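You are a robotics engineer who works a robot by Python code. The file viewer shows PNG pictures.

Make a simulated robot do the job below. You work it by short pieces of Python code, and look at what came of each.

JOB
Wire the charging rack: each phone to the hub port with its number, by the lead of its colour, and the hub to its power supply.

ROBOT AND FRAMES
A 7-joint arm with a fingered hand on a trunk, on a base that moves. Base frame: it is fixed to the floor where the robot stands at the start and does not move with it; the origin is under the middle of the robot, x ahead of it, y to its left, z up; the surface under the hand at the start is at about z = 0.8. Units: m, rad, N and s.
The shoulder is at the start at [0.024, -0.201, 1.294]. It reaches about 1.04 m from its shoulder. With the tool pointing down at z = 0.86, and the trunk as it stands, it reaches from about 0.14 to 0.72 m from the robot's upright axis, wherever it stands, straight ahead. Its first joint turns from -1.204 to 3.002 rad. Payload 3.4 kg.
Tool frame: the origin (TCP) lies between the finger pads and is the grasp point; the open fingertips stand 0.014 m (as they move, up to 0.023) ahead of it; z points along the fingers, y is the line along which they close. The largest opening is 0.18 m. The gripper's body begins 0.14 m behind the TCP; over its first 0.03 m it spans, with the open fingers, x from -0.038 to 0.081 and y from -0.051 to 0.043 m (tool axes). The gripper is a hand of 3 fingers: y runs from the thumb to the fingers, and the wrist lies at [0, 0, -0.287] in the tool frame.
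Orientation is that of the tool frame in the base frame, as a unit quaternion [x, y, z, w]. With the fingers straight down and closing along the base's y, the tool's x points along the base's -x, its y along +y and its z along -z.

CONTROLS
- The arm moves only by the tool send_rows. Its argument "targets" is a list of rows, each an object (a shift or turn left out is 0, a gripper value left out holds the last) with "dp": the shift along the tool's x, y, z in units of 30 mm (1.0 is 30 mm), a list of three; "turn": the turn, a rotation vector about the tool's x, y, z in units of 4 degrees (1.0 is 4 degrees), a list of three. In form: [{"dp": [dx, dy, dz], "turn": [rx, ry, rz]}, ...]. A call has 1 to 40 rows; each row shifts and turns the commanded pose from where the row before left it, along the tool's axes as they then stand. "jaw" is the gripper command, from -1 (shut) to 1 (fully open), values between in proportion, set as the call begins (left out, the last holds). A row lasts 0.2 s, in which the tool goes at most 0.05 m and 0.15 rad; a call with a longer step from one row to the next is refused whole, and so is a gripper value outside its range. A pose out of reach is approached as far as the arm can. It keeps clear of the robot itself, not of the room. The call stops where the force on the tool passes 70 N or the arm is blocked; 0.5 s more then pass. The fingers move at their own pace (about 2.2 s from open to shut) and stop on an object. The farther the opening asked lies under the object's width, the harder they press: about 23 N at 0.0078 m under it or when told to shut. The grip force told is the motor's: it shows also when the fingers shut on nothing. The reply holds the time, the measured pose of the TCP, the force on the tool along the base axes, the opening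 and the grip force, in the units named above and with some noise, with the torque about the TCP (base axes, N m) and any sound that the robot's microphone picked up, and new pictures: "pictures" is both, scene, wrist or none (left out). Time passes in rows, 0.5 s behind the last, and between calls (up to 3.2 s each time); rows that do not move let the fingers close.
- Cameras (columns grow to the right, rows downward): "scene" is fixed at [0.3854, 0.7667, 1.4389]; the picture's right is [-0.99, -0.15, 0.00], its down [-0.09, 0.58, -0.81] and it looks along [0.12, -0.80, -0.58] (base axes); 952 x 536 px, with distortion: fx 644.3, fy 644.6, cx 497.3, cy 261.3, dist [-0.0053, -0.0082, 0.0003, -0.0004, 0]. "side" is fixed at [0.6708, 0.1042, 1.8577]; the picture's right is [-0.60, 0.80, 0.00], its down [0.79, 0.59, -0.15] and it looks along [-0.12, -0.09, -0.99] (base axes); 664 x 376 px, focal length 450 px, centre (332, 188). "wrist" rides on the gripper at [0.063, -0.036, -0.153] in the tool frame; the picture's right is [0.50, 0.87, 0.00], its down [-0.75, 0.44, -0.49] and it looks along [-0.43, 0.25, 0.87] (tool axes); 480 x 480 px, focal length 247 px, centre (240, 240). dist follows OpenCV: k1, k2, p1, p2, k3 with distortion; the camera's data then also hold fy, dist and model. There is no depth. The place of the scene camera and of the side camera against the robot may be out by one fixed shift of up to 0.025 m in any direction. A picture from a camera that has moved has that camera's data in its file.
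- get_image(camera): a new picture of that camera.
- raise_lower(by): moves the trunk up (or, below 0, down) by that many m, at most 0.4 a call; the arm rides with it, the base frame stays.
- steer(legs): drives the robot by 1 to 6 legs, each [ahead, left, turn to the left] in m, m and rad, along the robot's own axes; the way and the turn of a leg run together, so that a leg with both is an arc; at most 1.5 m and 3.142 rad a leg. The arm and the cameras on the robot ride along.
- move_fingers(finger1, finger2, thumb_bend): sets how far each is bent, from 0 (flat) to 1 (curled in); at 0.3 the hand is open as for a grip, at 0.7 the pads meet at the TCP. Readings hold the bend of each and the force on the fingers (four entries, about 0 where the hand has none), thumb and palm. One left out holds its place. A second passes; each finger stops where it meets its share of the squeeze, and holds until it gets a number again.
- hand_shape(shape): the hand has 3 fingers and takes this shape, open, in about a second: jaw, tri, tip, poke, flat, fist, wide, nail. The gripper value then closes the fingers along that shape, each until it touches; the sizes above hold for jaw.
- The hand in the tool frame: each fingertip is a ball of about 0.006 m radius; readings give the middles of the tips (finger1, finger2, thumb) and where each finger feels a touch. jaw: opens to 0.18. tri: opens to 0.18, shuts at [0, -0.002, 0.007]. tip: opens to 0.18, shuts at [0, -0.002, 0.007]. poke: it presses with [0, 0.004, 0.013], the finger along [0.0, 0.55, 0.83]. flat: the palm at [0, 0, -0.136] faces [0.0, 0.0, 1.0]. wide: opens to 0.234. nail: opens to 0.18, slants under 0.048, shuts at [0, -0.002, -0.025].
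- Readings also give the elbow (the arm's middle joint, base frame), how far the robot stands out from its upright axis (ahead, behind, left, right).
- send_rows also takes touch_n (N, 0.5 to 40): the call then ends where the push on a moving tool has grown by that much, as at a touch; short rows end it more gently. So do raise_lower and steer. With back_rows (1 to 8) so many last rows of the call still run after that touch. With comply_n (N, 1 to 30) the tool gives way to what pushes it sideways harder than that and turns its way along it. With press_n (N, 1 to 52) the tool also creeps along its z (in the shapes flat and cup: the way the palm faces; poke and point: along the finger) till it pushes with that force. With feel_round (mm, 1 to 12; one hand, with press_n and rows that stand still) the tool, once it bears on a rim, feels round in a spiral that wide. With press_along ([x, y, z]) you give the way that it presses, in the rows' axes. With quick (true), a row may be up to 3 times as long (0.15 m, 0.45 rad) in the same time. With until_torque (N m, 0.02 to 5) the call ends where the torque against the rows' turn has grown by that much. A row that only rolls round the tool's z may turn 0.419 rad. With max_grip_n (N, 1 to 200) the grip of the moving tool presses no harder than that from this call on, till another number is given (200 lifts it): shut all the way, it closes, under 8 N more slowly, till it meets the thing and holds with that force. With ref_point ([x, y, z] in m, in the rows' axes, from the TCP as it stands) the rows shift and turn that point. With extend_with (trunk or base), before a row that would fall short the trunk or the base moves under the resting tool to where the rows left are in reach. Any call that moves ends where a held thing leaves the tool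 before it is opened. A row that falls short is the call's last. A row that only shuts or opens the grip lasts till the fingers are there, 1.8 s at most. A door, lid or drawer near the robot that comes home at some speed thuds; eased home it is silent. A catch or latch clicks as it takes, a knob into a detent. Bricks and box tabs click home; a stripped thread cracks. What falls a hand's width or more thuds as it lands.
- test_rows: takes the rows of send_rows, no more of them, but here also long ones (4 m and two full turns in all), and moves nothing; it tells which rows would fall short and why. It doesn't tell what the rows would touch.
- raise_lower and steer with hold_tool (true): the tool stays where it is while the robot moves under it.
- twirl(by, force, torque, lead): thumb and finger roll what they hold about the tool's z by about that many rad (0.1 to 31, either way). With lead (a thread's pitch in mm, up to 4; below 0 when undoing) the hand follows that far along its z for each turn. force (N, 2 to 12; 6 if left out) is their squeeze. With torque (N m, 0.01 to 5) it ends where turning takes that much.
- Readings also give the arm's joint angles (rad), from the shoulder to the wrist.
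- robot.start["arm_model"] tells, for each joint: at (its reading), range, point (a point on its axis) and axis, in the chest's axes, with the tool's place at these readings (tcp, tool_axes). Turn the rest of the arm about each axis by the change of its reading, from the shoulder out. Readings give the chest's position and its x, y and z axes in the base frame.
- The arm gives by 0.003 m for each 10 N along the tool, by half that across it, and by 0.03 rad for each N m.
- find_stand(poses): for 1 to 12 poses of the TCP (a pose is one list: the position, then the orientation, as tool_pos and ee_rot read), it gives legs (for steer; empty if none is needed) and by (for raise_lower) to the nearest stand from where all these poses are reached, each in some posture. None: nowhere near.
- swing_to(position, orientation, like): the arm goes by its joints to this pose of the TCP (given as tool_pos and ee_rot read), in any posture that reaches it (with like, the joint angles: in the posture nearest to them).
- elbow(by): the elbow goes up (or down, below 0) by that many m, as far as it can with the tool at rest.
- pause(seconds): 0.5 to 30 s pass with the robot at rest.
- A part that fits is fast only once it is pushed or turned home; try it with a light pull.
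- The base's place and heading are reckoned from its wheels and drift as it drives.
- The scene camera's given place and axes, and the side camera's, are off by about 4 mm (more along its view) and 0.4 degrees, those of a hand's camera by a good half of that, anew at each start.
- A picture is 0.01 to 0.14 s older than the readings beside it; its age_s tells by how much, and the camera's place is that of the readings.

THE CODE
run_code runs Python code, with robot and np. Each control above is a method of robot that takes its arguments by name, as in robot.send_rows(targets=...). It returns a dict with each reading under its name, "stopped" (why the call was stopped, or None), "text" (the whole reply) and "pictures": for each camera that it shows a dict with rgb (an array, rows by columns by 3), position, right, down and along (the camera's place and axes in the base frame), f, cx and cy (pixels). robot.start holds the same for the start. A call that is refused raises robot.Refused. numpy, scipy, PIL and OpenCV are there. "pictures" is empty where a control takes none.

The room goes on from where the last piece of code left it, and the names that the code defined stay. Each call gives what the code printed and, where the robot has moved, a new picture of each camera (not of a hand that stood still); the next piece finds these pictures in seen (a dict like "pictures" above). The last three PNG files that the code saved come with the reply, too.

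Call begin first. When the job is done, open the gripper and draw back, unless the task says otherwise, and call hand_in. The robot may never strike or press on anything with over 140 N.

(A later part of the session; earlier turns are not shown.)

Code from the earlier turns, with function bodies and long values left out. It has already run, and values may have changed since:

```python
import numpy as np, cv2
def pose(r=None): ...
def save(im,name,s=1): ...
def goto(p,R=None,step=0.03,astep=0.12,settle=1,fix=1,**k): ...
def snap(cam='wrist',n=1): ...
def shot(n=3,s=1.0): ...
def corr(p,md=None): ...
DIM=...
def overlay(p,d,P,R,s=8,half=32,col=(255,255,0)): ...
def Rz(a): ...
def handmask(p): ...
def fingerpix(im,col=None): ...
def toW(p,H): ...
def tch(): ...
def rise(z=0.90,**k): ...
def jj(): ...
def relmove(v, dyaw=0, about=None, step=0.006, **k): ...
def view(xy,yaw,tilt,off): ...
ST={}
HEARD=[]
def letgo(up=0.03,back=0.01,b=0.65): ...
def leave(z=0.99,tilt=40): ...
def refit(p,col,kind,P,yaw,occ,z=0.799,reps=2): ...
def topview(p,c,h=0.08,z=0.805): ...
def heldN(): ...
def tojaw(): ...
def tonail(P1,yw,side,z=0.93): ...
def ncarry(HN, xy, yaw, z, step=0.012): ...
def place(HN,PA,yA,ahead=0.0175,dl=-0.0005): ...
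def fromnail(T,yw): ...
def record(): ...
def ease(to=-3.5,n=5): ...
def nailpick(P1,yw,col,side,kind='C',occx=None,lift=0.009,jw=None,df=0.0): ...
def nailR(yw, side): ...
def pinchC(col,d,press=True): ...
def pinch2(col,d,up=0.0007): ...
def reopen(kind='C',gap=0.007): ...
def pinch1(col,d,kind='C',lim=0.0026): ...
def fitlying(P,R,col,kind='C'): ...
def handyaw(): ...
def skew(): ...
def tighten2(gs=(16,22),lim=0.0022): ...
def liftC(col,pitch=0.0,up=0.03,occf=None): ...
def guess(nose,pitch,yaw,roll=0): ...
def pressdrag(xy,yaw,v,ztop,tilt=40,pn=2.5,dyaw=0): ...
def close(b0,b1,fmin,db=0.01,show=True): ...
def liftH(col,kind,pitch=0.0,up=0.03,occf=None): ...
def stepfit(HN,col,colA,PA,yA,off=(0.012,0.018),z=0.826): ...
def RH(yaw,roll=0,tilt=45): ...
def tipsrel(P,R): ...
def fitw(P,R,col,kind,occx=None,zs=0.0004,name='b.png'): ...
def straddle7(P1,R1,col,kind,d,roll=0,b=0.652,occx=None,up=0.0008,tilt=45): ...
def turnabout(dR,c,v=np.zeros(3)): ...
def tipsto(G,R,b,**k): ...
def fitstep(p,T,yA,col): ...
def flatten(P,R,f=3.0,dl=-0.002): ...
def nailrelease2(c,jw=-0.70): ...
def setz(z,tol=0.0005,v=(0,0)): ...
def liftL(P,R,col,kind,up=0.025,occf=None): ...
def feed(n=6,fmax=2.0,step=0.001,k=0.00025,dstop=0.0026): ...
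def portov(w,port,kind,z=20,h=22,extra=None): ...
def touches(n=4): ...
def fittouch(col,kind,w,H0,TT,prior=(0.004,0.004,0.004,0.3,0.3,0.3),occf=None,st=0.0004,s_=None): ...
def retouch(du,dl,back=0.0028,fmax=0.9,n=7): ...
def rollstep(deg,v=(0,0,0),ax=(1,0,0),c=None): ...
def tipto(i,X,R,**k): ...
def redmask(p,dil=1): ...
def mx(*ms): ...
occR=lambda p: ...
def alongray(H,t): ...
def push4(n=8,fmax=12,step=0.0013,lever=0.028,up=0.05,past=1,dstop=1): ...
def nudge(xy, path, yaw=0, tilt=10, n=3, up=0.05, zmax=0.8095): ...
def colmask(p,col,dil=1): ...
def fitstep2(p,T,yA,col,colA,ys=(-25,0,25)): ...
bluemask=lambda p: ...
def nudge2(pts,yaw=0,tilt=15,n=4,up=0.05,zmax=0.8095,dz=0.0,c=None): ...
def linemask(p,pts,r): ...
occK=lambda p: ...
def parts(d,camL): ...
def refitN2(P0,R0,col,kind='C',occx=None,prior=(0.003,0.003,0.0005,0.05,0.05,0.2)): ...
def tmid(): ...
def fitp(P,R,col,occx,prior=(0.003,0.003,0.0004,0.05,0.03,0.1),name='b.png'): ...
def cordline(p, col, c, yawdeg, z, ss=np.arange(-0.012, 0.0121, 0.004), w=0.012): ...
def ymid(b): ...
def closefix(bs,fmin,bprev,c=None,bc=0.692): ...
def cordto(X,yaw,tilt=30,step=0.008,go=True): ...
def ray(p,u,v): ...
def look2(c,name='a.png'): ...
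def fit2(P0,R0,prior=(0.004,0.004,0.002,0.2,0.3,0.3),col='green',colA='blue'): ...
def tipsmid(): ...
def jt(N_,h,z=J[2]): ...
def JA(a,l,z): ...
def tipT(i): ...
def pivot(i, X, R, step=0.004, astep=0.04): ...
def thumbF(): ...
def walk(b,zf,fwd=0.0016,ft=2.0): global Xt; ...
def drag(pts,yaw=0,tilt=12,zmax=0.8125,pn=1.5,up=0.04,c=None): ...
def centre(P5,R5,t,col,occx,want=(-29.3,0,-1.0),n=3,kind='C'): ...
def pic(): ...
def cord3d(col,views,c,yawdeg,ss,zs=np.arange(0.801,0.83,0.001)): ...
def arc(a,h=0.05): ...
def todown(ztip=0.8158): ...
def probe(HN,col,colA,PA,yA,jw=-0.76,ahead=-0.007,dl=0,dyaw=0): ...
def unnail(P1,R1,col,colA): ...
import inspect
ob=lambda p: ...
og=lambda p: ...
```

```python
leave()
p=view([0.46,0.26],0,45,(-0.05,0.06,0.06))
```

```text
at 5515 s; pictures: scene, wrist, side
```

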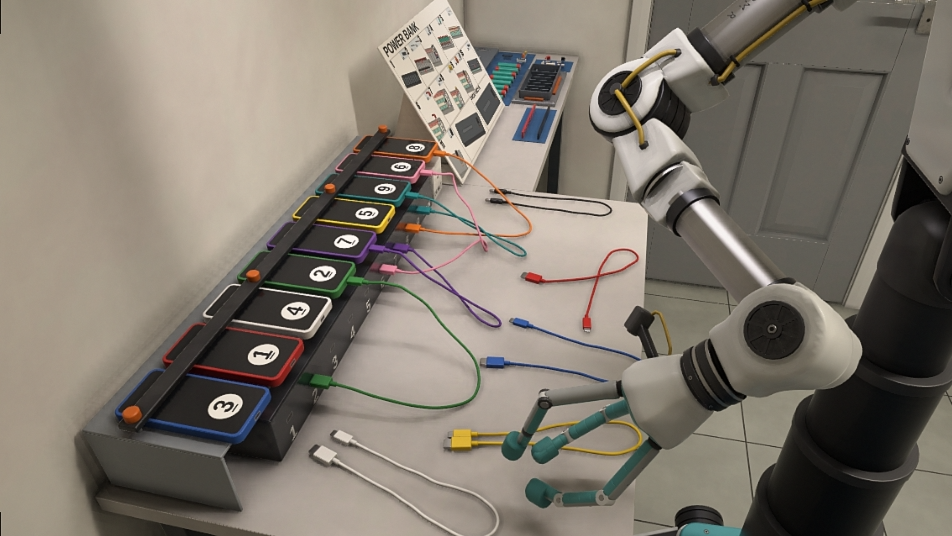

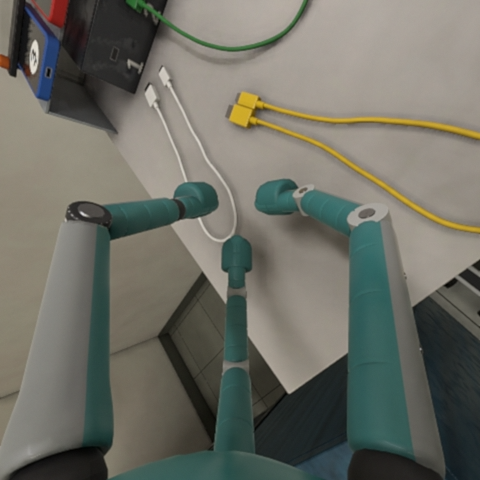

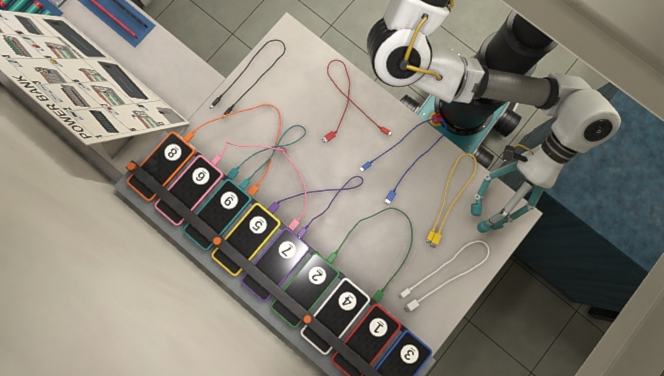

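```python
save(np.hstack([topview(p,[0.46,0.26],0.16,0.802),topview(p,[0.58,0.31],0.24,0.802)]),'a.png'); jj()
```

```text
q [0.87, 0.01, -2.09, 1.85, 0.07, -1.8, -1.03] elbow [0.33, -0.02, 1.11]
at 5515 s; pictures: a.png
```

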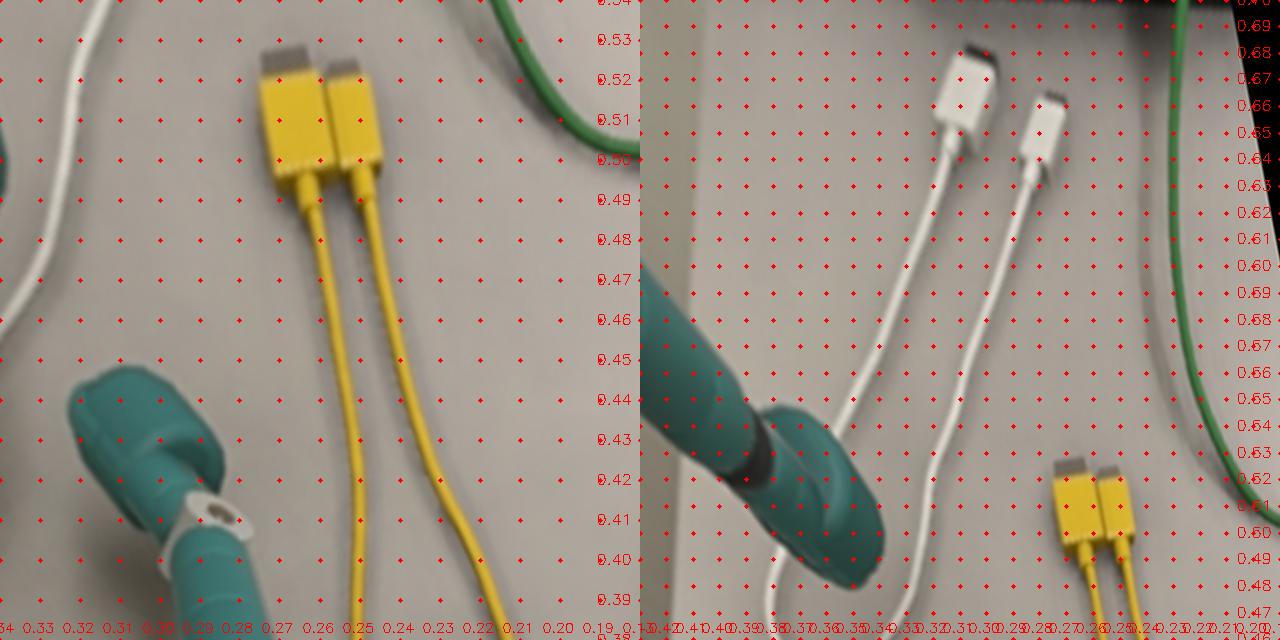

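```python
rise(0.92)
drag([[0.452,0.2405],[0.445,0.205],[0.43,0.175],[0.405,0.165]],yaw=0,tilt=12,c=np.array([0.44,0.21,0.803]))
```

```text
down True [0.4535 0.2425 0.8095] [0.0, 0.0, 0.0, 0.0, 0.1, 0.1]
None [0.0, 0.4, 0.3] [0.4449 0.2026 0.8101] 0.0
None [-0.2, -0.3, 0.3] [0.4313 0.1739 0.8066] 0.1
None [0.8, -0.4, 0.1] [0.4015 0.1671 0.806 ] 0.5
at 5534 s; pictures: scene, wrist, side, b.png
```

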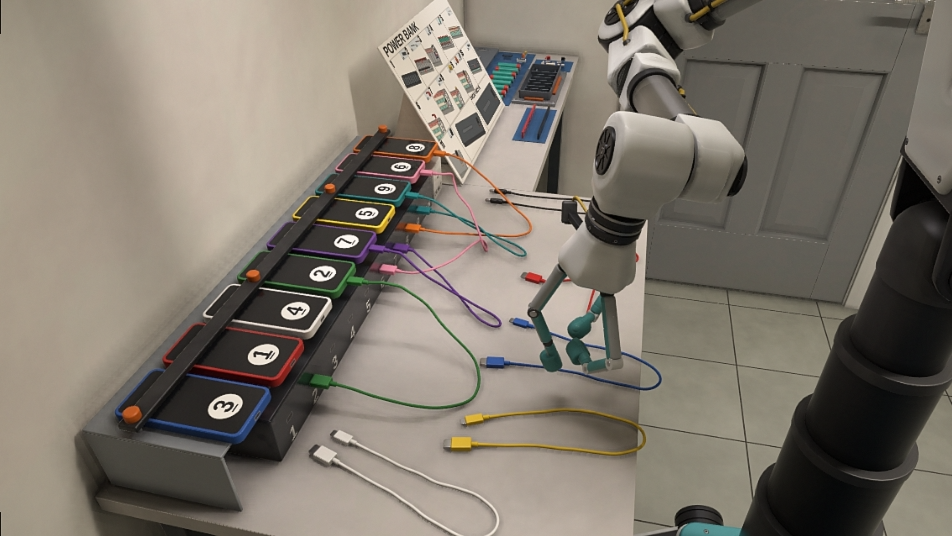

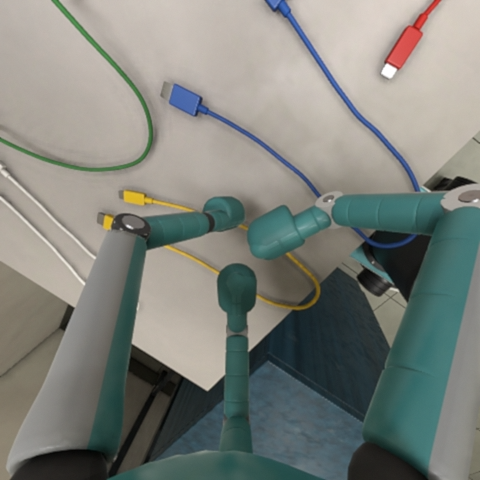

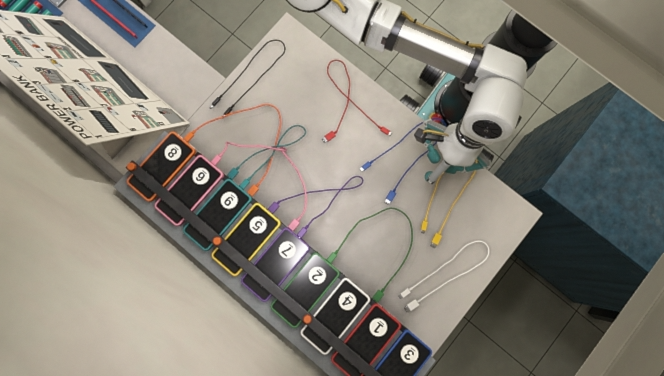

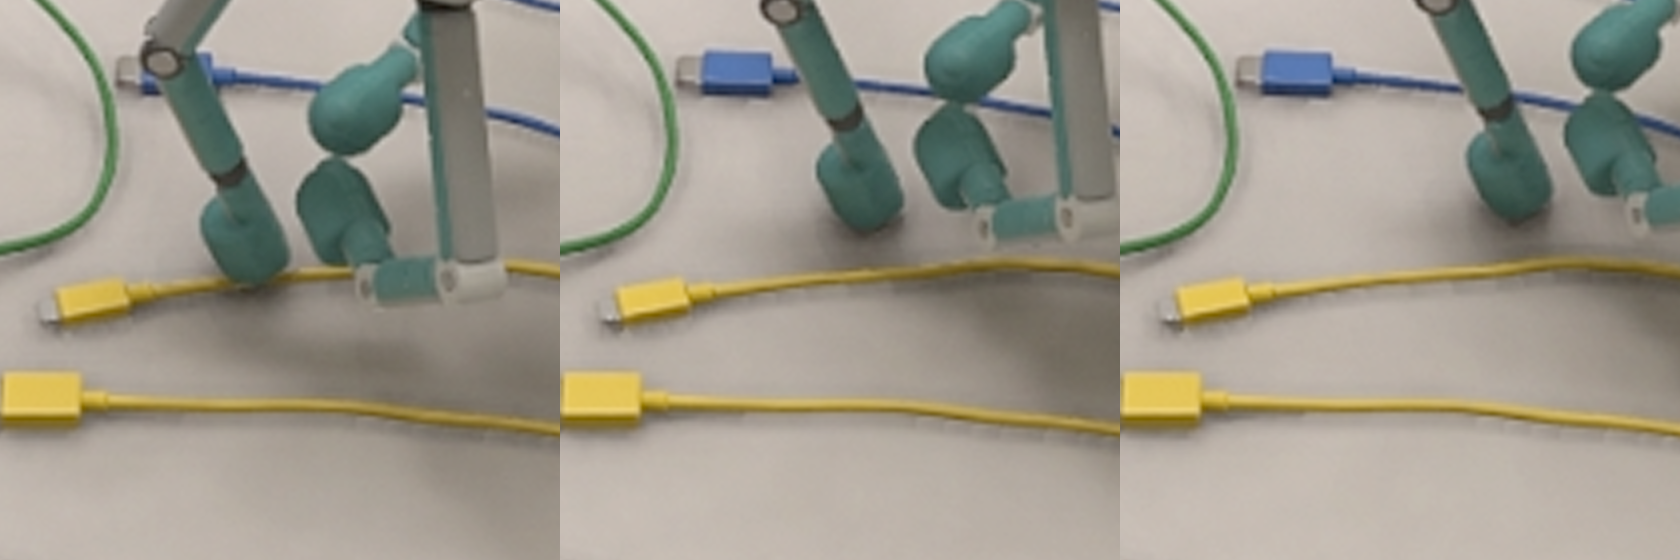

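```python
rise(0.9);tojaw()
p=view([0.49,0.20],10,45,(-0.06,0.03,0.07))
im=topview(p,[0.48,0.19],0.2,0.803);save(np.hstack([im,cv2.resize(p['rgb'],(640,640))]),'a.png')
```

```text
at 5544 s; pictures: scene, wrist, side, a.png
```

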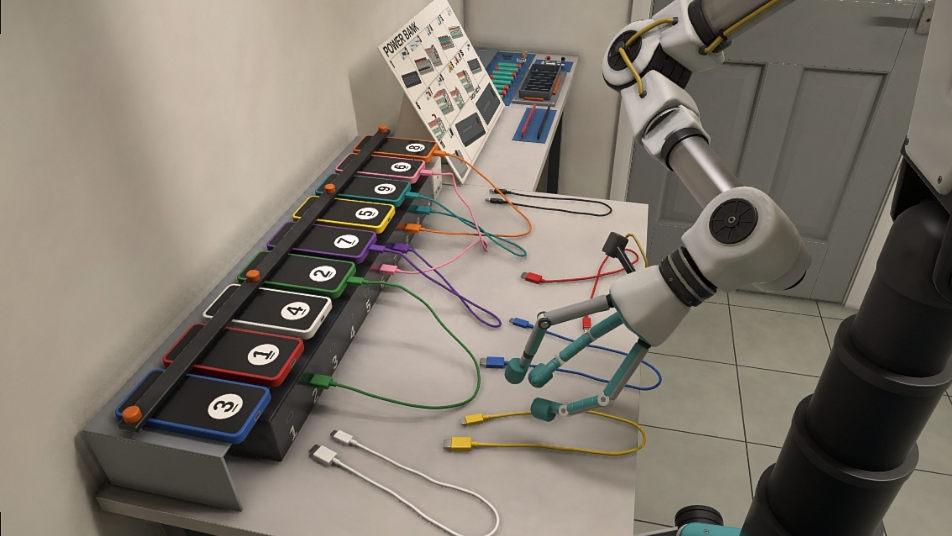

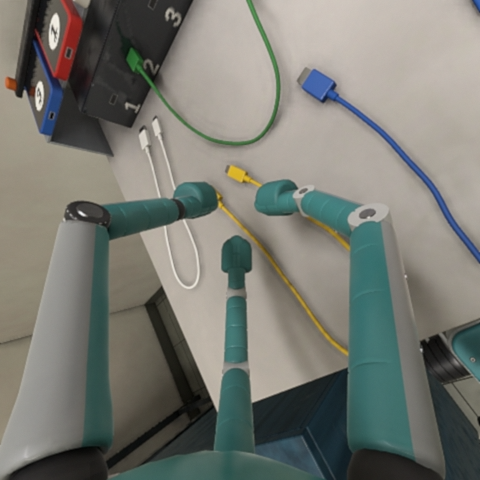

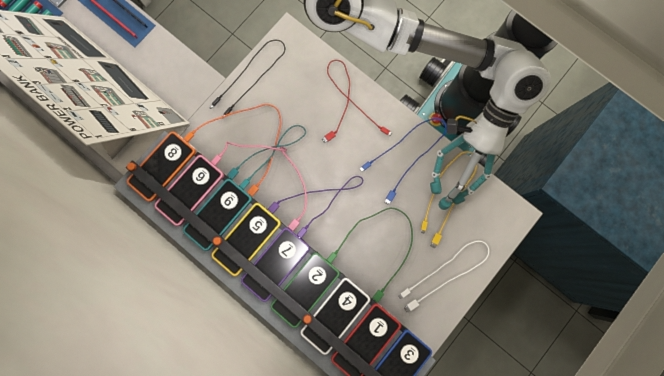

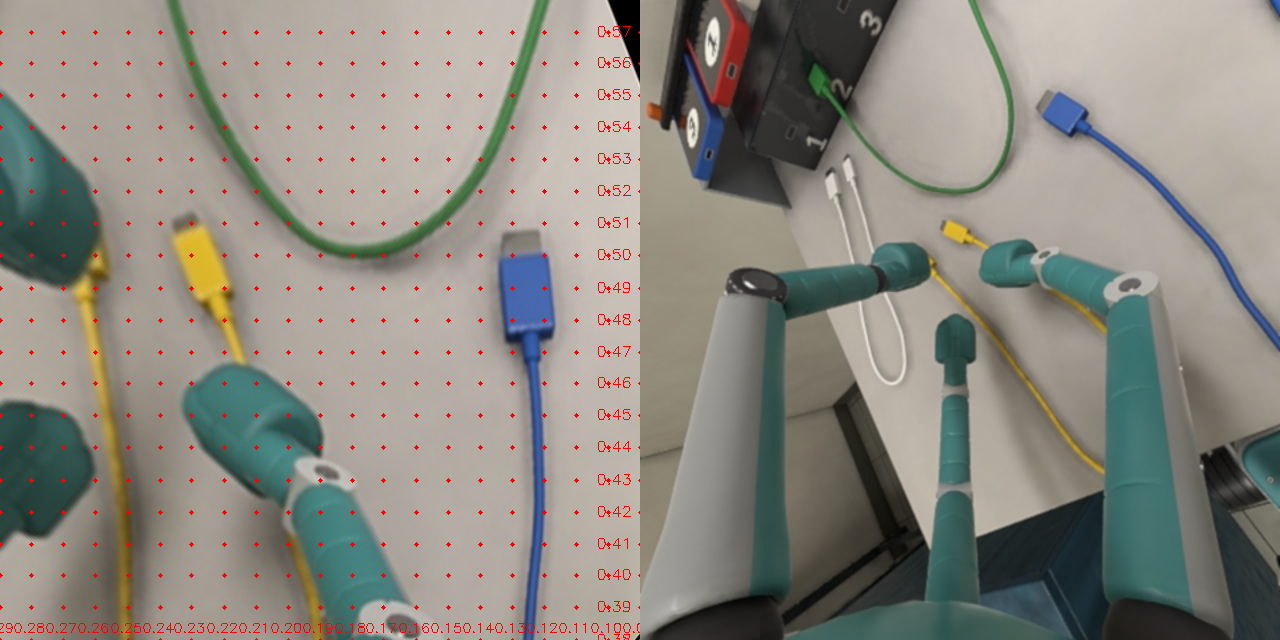

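```python
PA,yA=refit(p,'blue','A',np.array([0.4941,0.1291,0.803]),np.radians(4.5),handmask(p),reps=3)
p=view([0.497,0.2265],15,45,(-0.05,0.06,0.06))
PC,yC=refit(p,'yellow','C',np.array([0.507,0.2305,0.802]),np.radians(22),handmask(p),reps=3)
save(overlay(p,DIM['C'],PC,Rz(yC),10,32),'a.png')
tonail(PC,yC,2)
HN=nailpick(PC+Rz(yC).apply([-0.001,0,0]),yC,'yellow',2)
```

```text
refit blue A [0.4984 0.1264] 5.5 rms 4.2
refit yellow C [0.5063 0.2304] 22.1 rms 9.6
q [1.37, 0.29, -1.78, 1.9, 1.29, -1.39, -2.4] elbow [0.42, -0.12, 1.29]
refit yellow C [0.5038 0.2303] 23.2 rms 8.9
recheck [-1.6 -0.4  0. ]
down True [0.8073 0.8076 0.8074]
tips [[14.8, 9.2, -25.3], [-15.2, 9.6, -25.2], [-0.5, -16.1, -26.2]] f 0.0 0.2 5.3 g 0.1 w 0.0213 F [0.57, 0.33, 3.32] z 0.7818
tips [[12.3, 7.0, -25.5], [-10.4, 6.1, -26.6], [-0.4, -11.7, -27.1]] f 6.8 3.9 4.6 g 5.5 w 0.015 F [-0.24, 0.34, 4.49] z 0.7815
tips [[12.0, 6.9, -25.2], [-11.4, 5.9, -25.0], [0.1, -12.7, -26.2]] f 3.4 2.3 1.5 g 3.4 w 0.0145 F [0.18, 0.03, -0.19] z 0.7882
[[0.0095, 0.0035, -0.0234], [-0.0079, 0.0046, -0.0237], [0.0042, -0.0091, -0.0247]]
pose [0.5079 0.2298 0.8099] yaw,pitch(down),roll [12.4  0.3 -0.6] rms 4.9
at 5568 s; pictures: scene, wrist, side, a.png
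```

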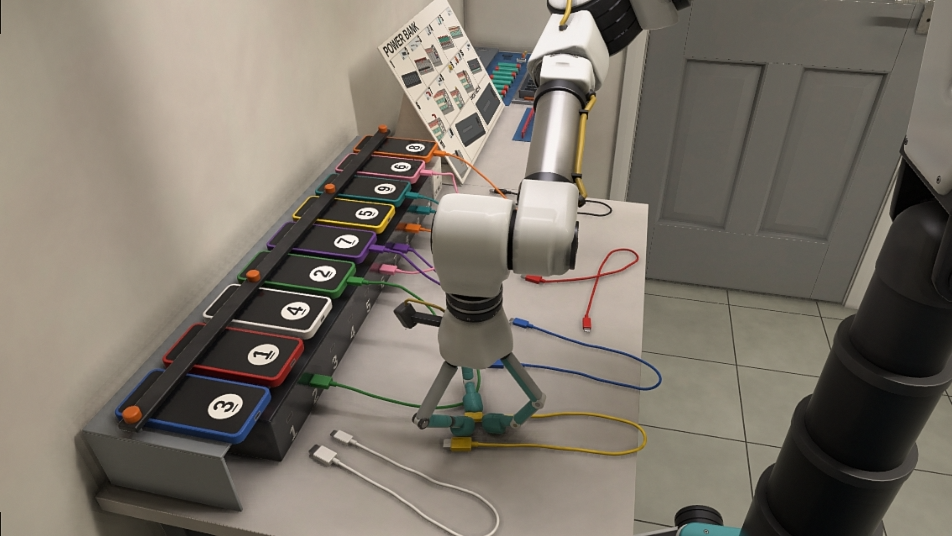

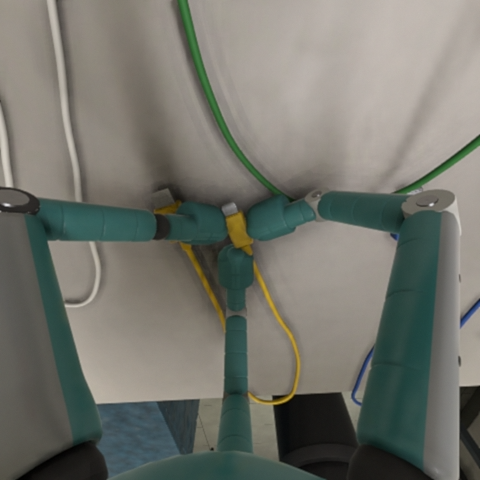

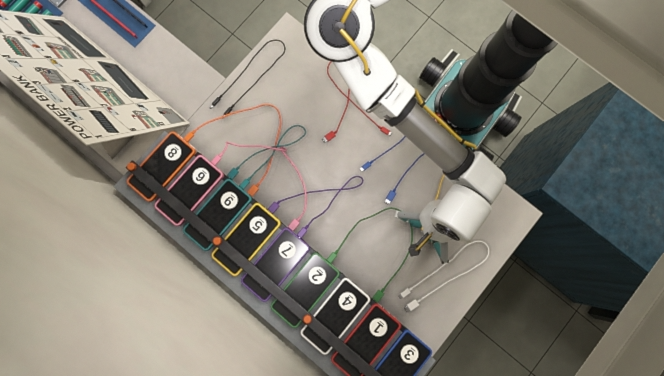

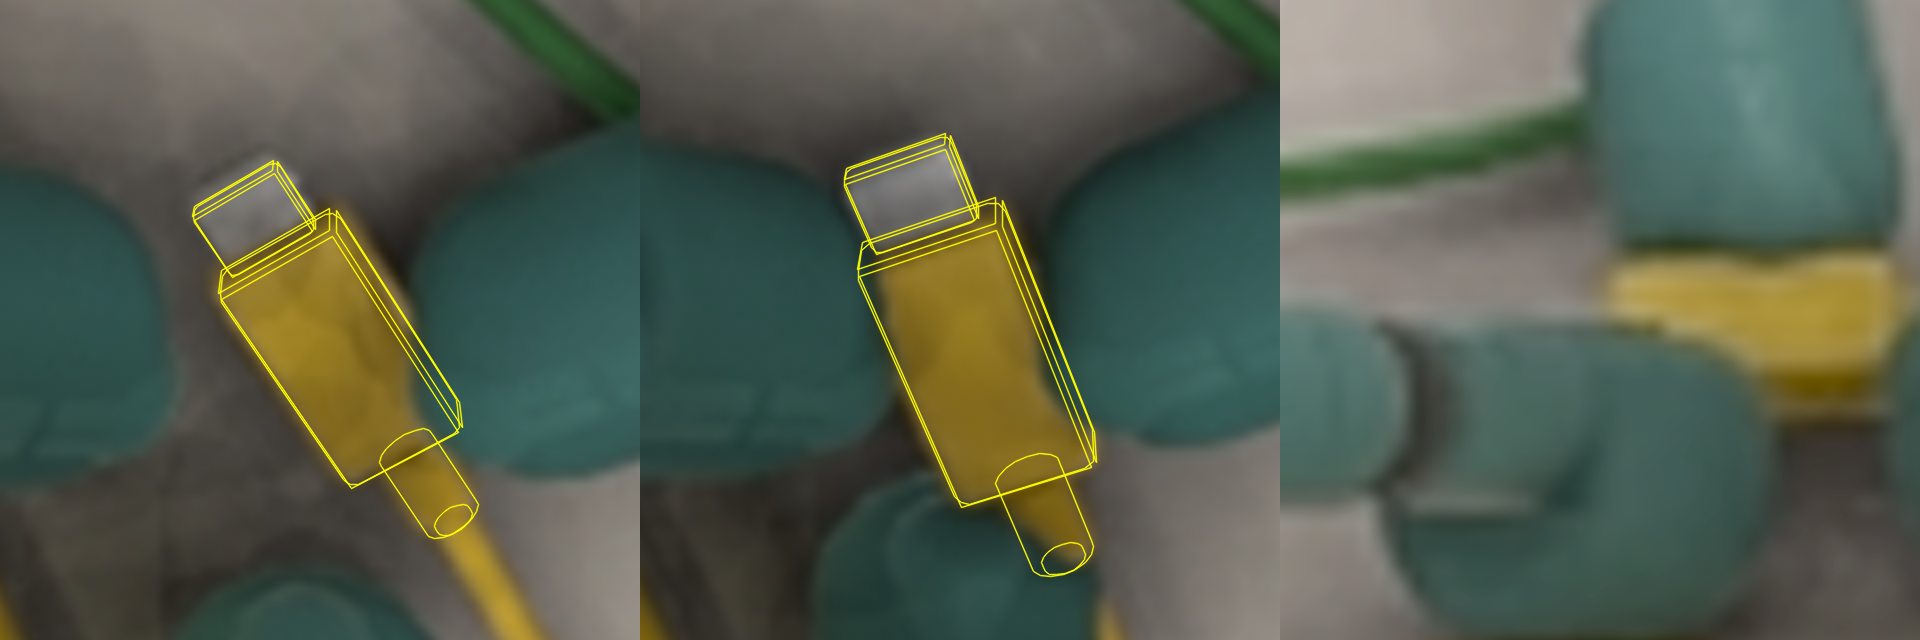

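```python
relmove([0,0,0.016]);heldN()
ncarry(HN,[0.485,0.17],5,0.826)
ncarry(HN,[0.455,0.07],-15,0.826)
s1=snap('scene',1)
ncarry(HN,[0.470,0.105],0,0.826)
q=corr(shot(3,0.6));s2=snap('scene',1)
save(np.hstack([s1['rgb'][300:500,400:720],s2['rgb'][300:500,400:720]]).repeat(2,0).repeat(2,1),'a.png')
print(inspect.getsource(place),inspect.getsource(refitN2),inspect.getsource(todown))
```

```text
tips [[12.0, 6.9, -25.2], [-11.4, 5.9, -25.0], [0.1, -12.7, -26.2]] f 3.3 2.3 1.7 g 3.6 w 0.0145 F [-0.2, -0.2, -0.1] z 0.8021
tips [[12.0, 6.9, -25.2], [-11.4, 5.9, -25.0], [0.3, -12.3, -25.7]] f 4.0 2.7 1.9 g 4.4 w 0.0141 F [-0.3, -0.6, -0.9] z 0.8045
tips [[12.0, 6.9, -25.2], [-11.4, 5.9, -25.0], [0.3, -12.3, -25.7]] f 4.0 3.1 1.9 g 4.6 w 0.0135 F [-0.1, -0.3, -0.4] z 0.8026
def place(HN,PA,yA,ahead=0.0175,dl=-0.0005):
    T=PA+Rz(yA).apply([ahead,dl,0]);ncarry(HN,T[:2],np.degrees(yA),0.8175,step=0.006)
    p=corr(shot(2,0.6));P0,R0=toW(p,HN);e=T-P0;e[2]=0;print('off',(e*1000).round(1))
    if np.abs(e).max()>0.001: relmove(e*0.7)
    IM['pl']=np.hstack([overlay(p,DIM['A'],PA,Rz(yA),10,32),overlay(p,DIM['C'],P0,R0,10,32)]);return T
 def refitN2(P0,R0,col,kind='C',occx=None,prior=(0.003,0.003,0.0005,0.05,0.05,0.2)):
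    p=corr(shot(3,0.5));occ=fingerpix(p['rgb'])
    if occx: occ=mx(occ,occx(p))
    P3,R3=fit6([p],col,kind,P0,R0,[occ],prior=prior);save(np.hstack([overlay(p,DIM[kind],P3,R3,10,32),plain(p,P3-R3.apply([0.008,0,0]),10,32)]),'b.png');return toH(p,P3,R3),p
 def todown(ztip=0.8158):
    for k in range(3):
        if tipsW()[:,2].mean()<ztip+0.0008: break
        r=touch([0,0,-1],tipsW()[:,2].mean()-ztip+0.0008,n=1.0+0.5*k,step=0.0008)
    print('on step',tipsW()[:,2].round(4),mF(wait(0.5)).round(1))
at 5577 s; pictures: scene, wrist, side, a.png
```

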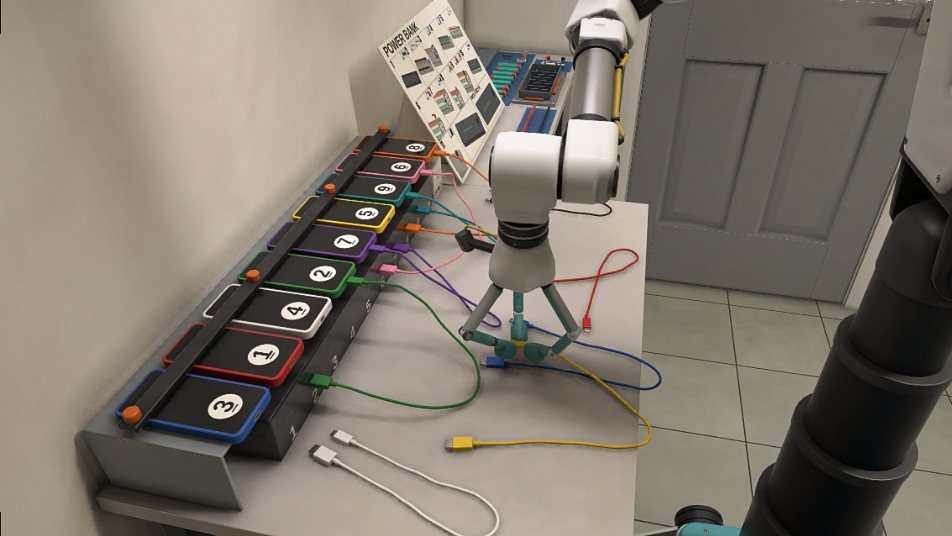

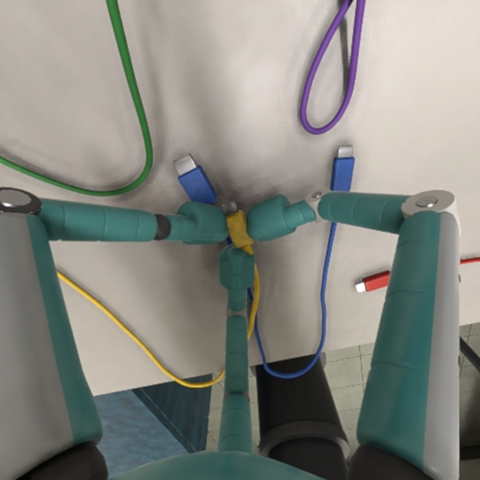

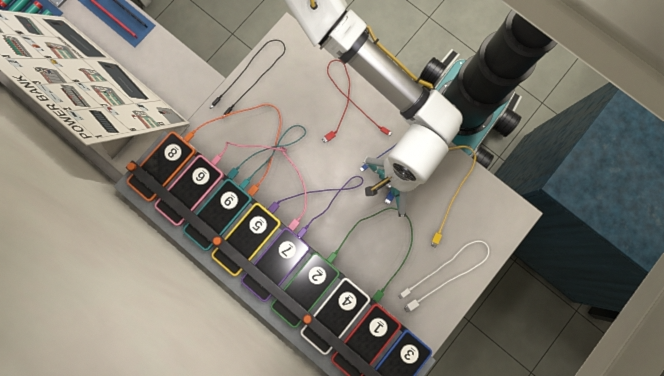

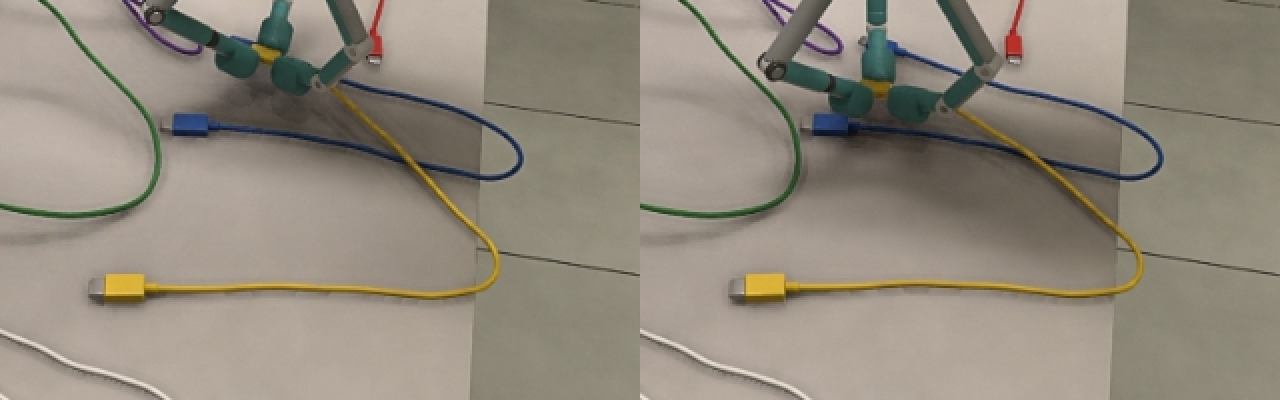

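```python
PA,yA=refit(q,'blue','A',PA,yA,mx(fingerpix(q['rgb']),colmask(q,'yellow')),reps=3)
HN,q=refitN2(*toW(corr(shot(1,0.5)),HN),'yellow',occx=ob)
P1,R1=probe(HN,'yellow','blue',PA,yA,jw=-0.78,ahead=-0.008,dyaw=-5)
```

```text
refit blue A [0.4956 0.1269] 6.1 rms 5.2
pose [0.4687 0.1071 0.8273] yaw,pitch(down),roll [ 0.3 -0.8 -3.1] rms 6.2
tips [[12.0, 6.9, -25.2], [-11.4, 5.9, -25.0], [0.3, -12.3, -25.7]] f 4.5 3.2 2.1 g 5.1 w 0.0145 F [0.2, -0.1, -1.2] z 0.794
off [-1. -0.  0.]
on step [0.8134 0.8132 0.8139] [0.1 0.1 1.5]
tips [[13.8, 7.6, -25.1], [-13.3, 6.8, -25.1], [0.1, -14.3, -25.8]] f 0.8 0.1 0.1 g 0.0 w 0.0194 F [0.17, 0.2, 0.89] z 0.7892
pose [0.4866 0.1247 0.8097] yaw,pitch(down),roll [ 0.1 -3.2 -2.2] rms 6.0
moved [-1.8  0.2  0.1] -1.2 rel A [-9.2 -1.2  7.2]
at 5586 s; pictures: scene, wrist, side, b.png
```

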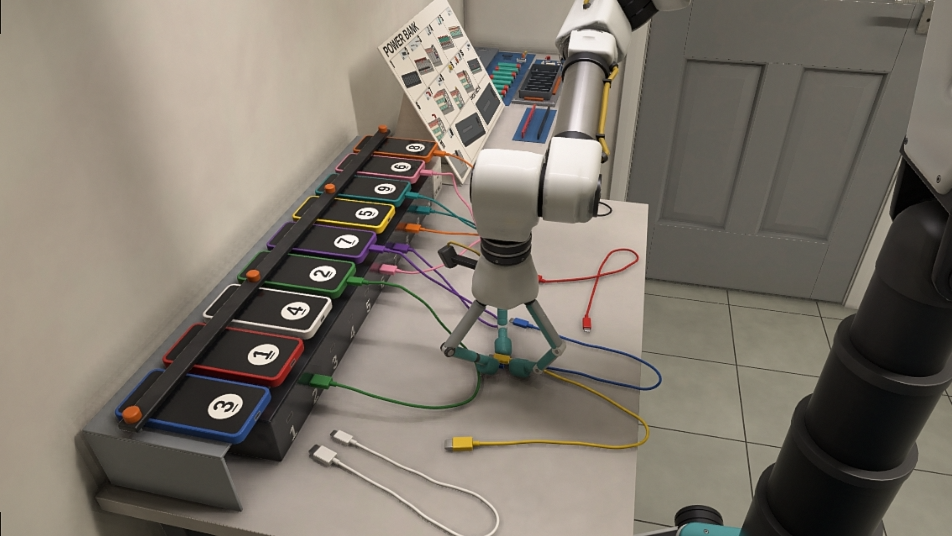

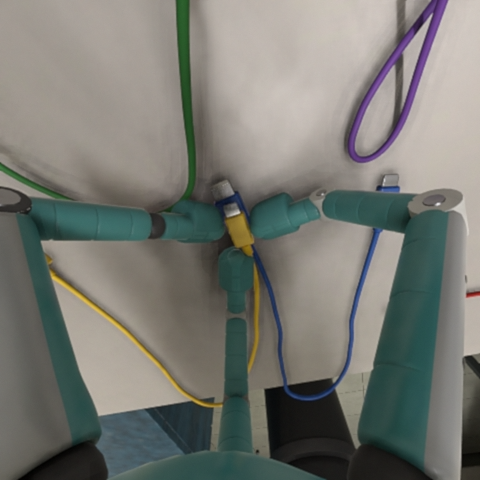

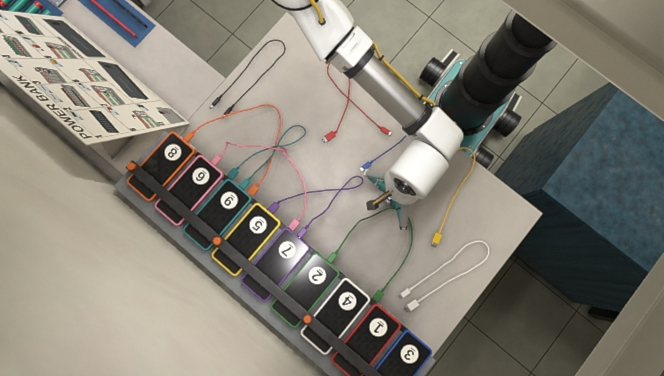

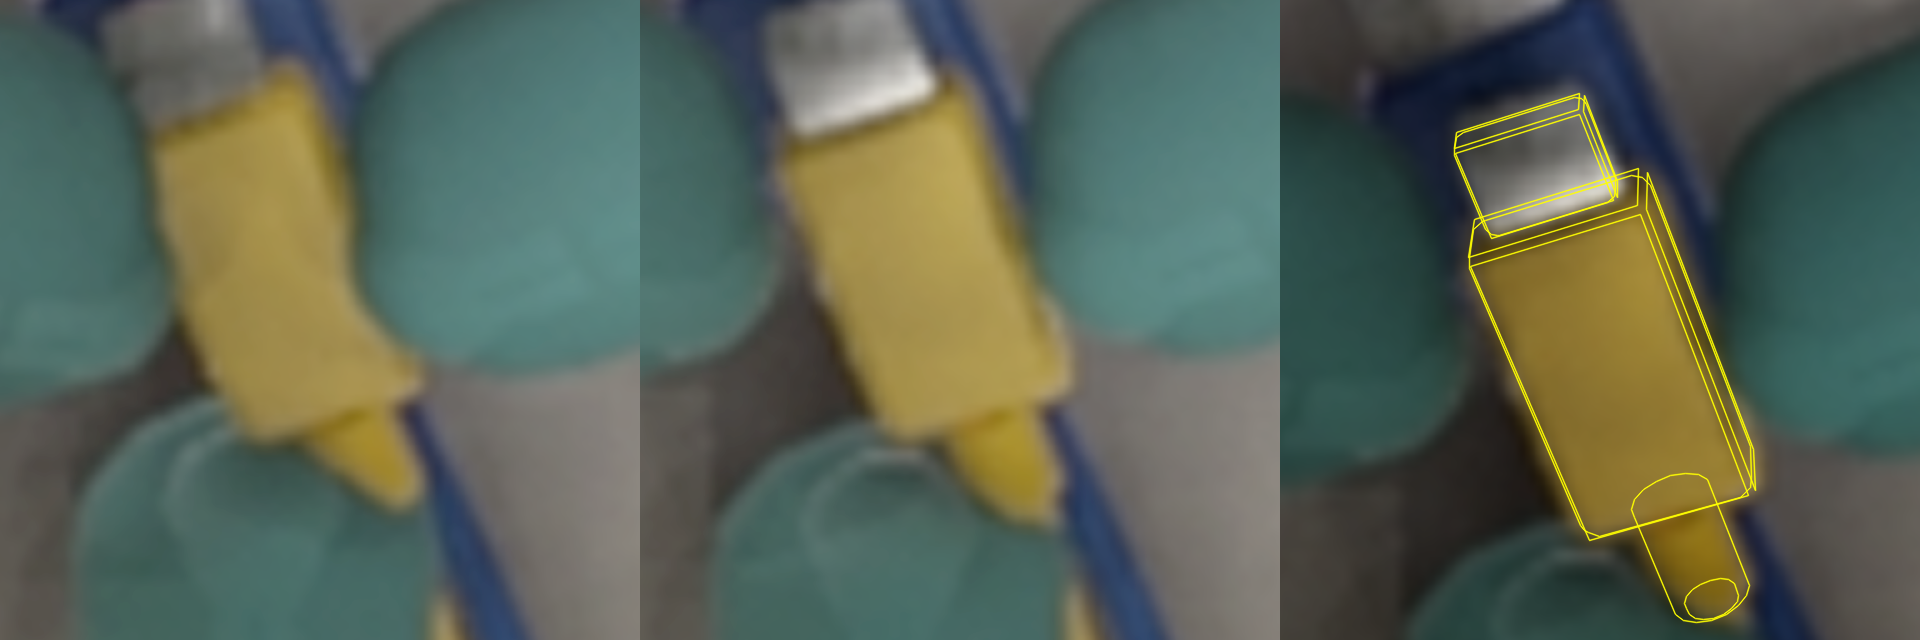

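```python
ok,P2,R2=unnail(P1,R1,'yellow','blue')
if ok:
    y2=R2.as_euler('ZYX')[0];p=fromnail(P2,y2);P4,R4=fitstep2(p,P2,y2,'yellow','blue',ys=(0,))
```

```text
pose [0.4874 0.1192 0.8101] yaw,pitch(down),roll [-14.3  -3.8  -2.8] rms 7.0
joint moved 2.5
pose [0.4896 0.1183 0.8102] yaw,pitch(down),roll [-16.9  -0.6  -3.6] rms 6.9
joint moved 5.1
at 5590 s; pictures: scene, wrist, side, b.png
```

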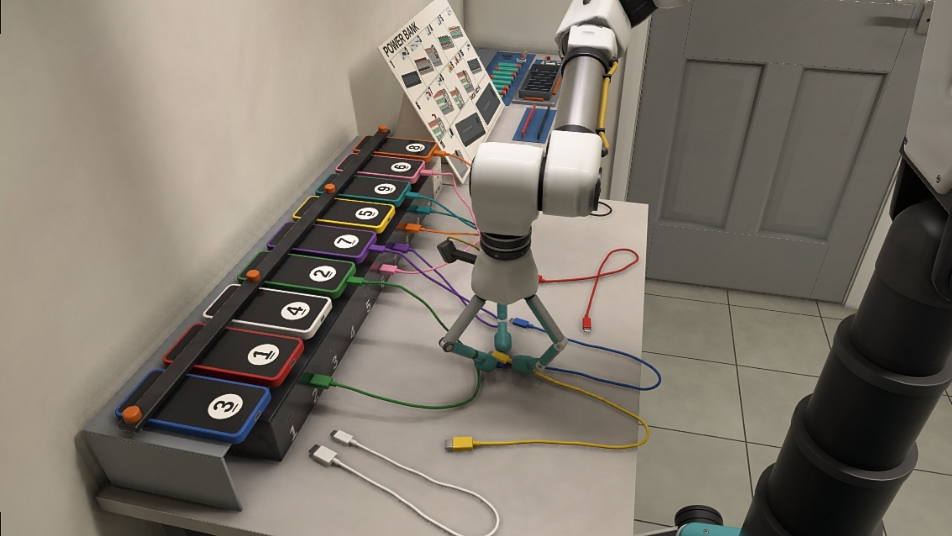

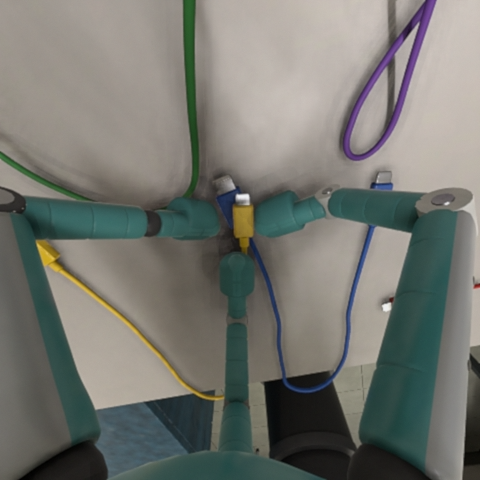

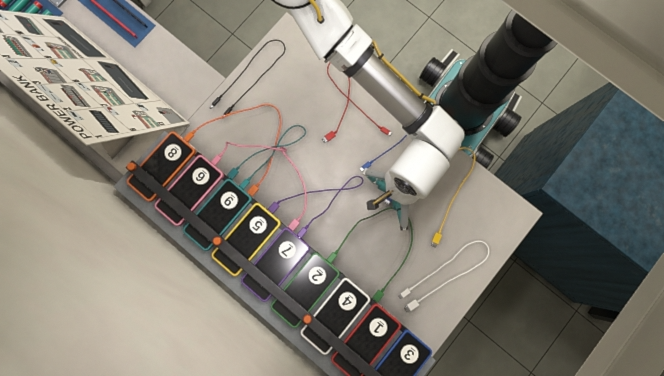

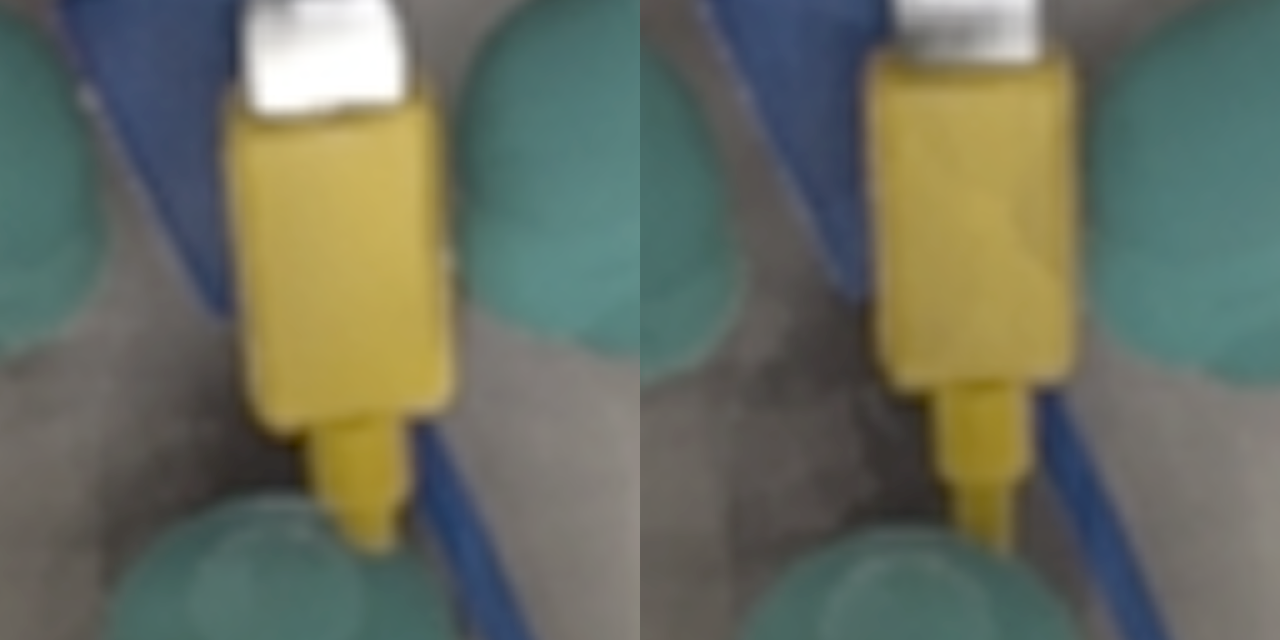

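```python
relmove([0,0,0.006],step=0.002);q1=corr(shot(2,0.8));P,R=pose();goto(P+[0,0,0.03],R,fix=0,step=0.008)
y2=R2.as_euler('ZYX')[0];p=fromnail(P2,np.radians(-8));P4,R4=fitstep2(p,P2,y2,'yellow','blue',ys=(0,))
PA,yA=refit(p,'blue','A',PA,yA,mx(handmask(p),colmask(p,'yellow')),reps=2);print((Rz(-yA).apply(P4-PA)*1000).round(1))
```

```text
0 [0.4892 0.1175 0.8098] -17.8 11.9
pose [0.4882 0.1175 0.8113] yaw,pitch(down),roll [-17.9  -5.8  -3.2] rms 12.1
refit blue A [0.4971 0.1254] 4.5 rms 7.4
[-9.4 -7.2  8.8]
at 5605 s; pictures: scene, wrist, side, a.png, c.png
```

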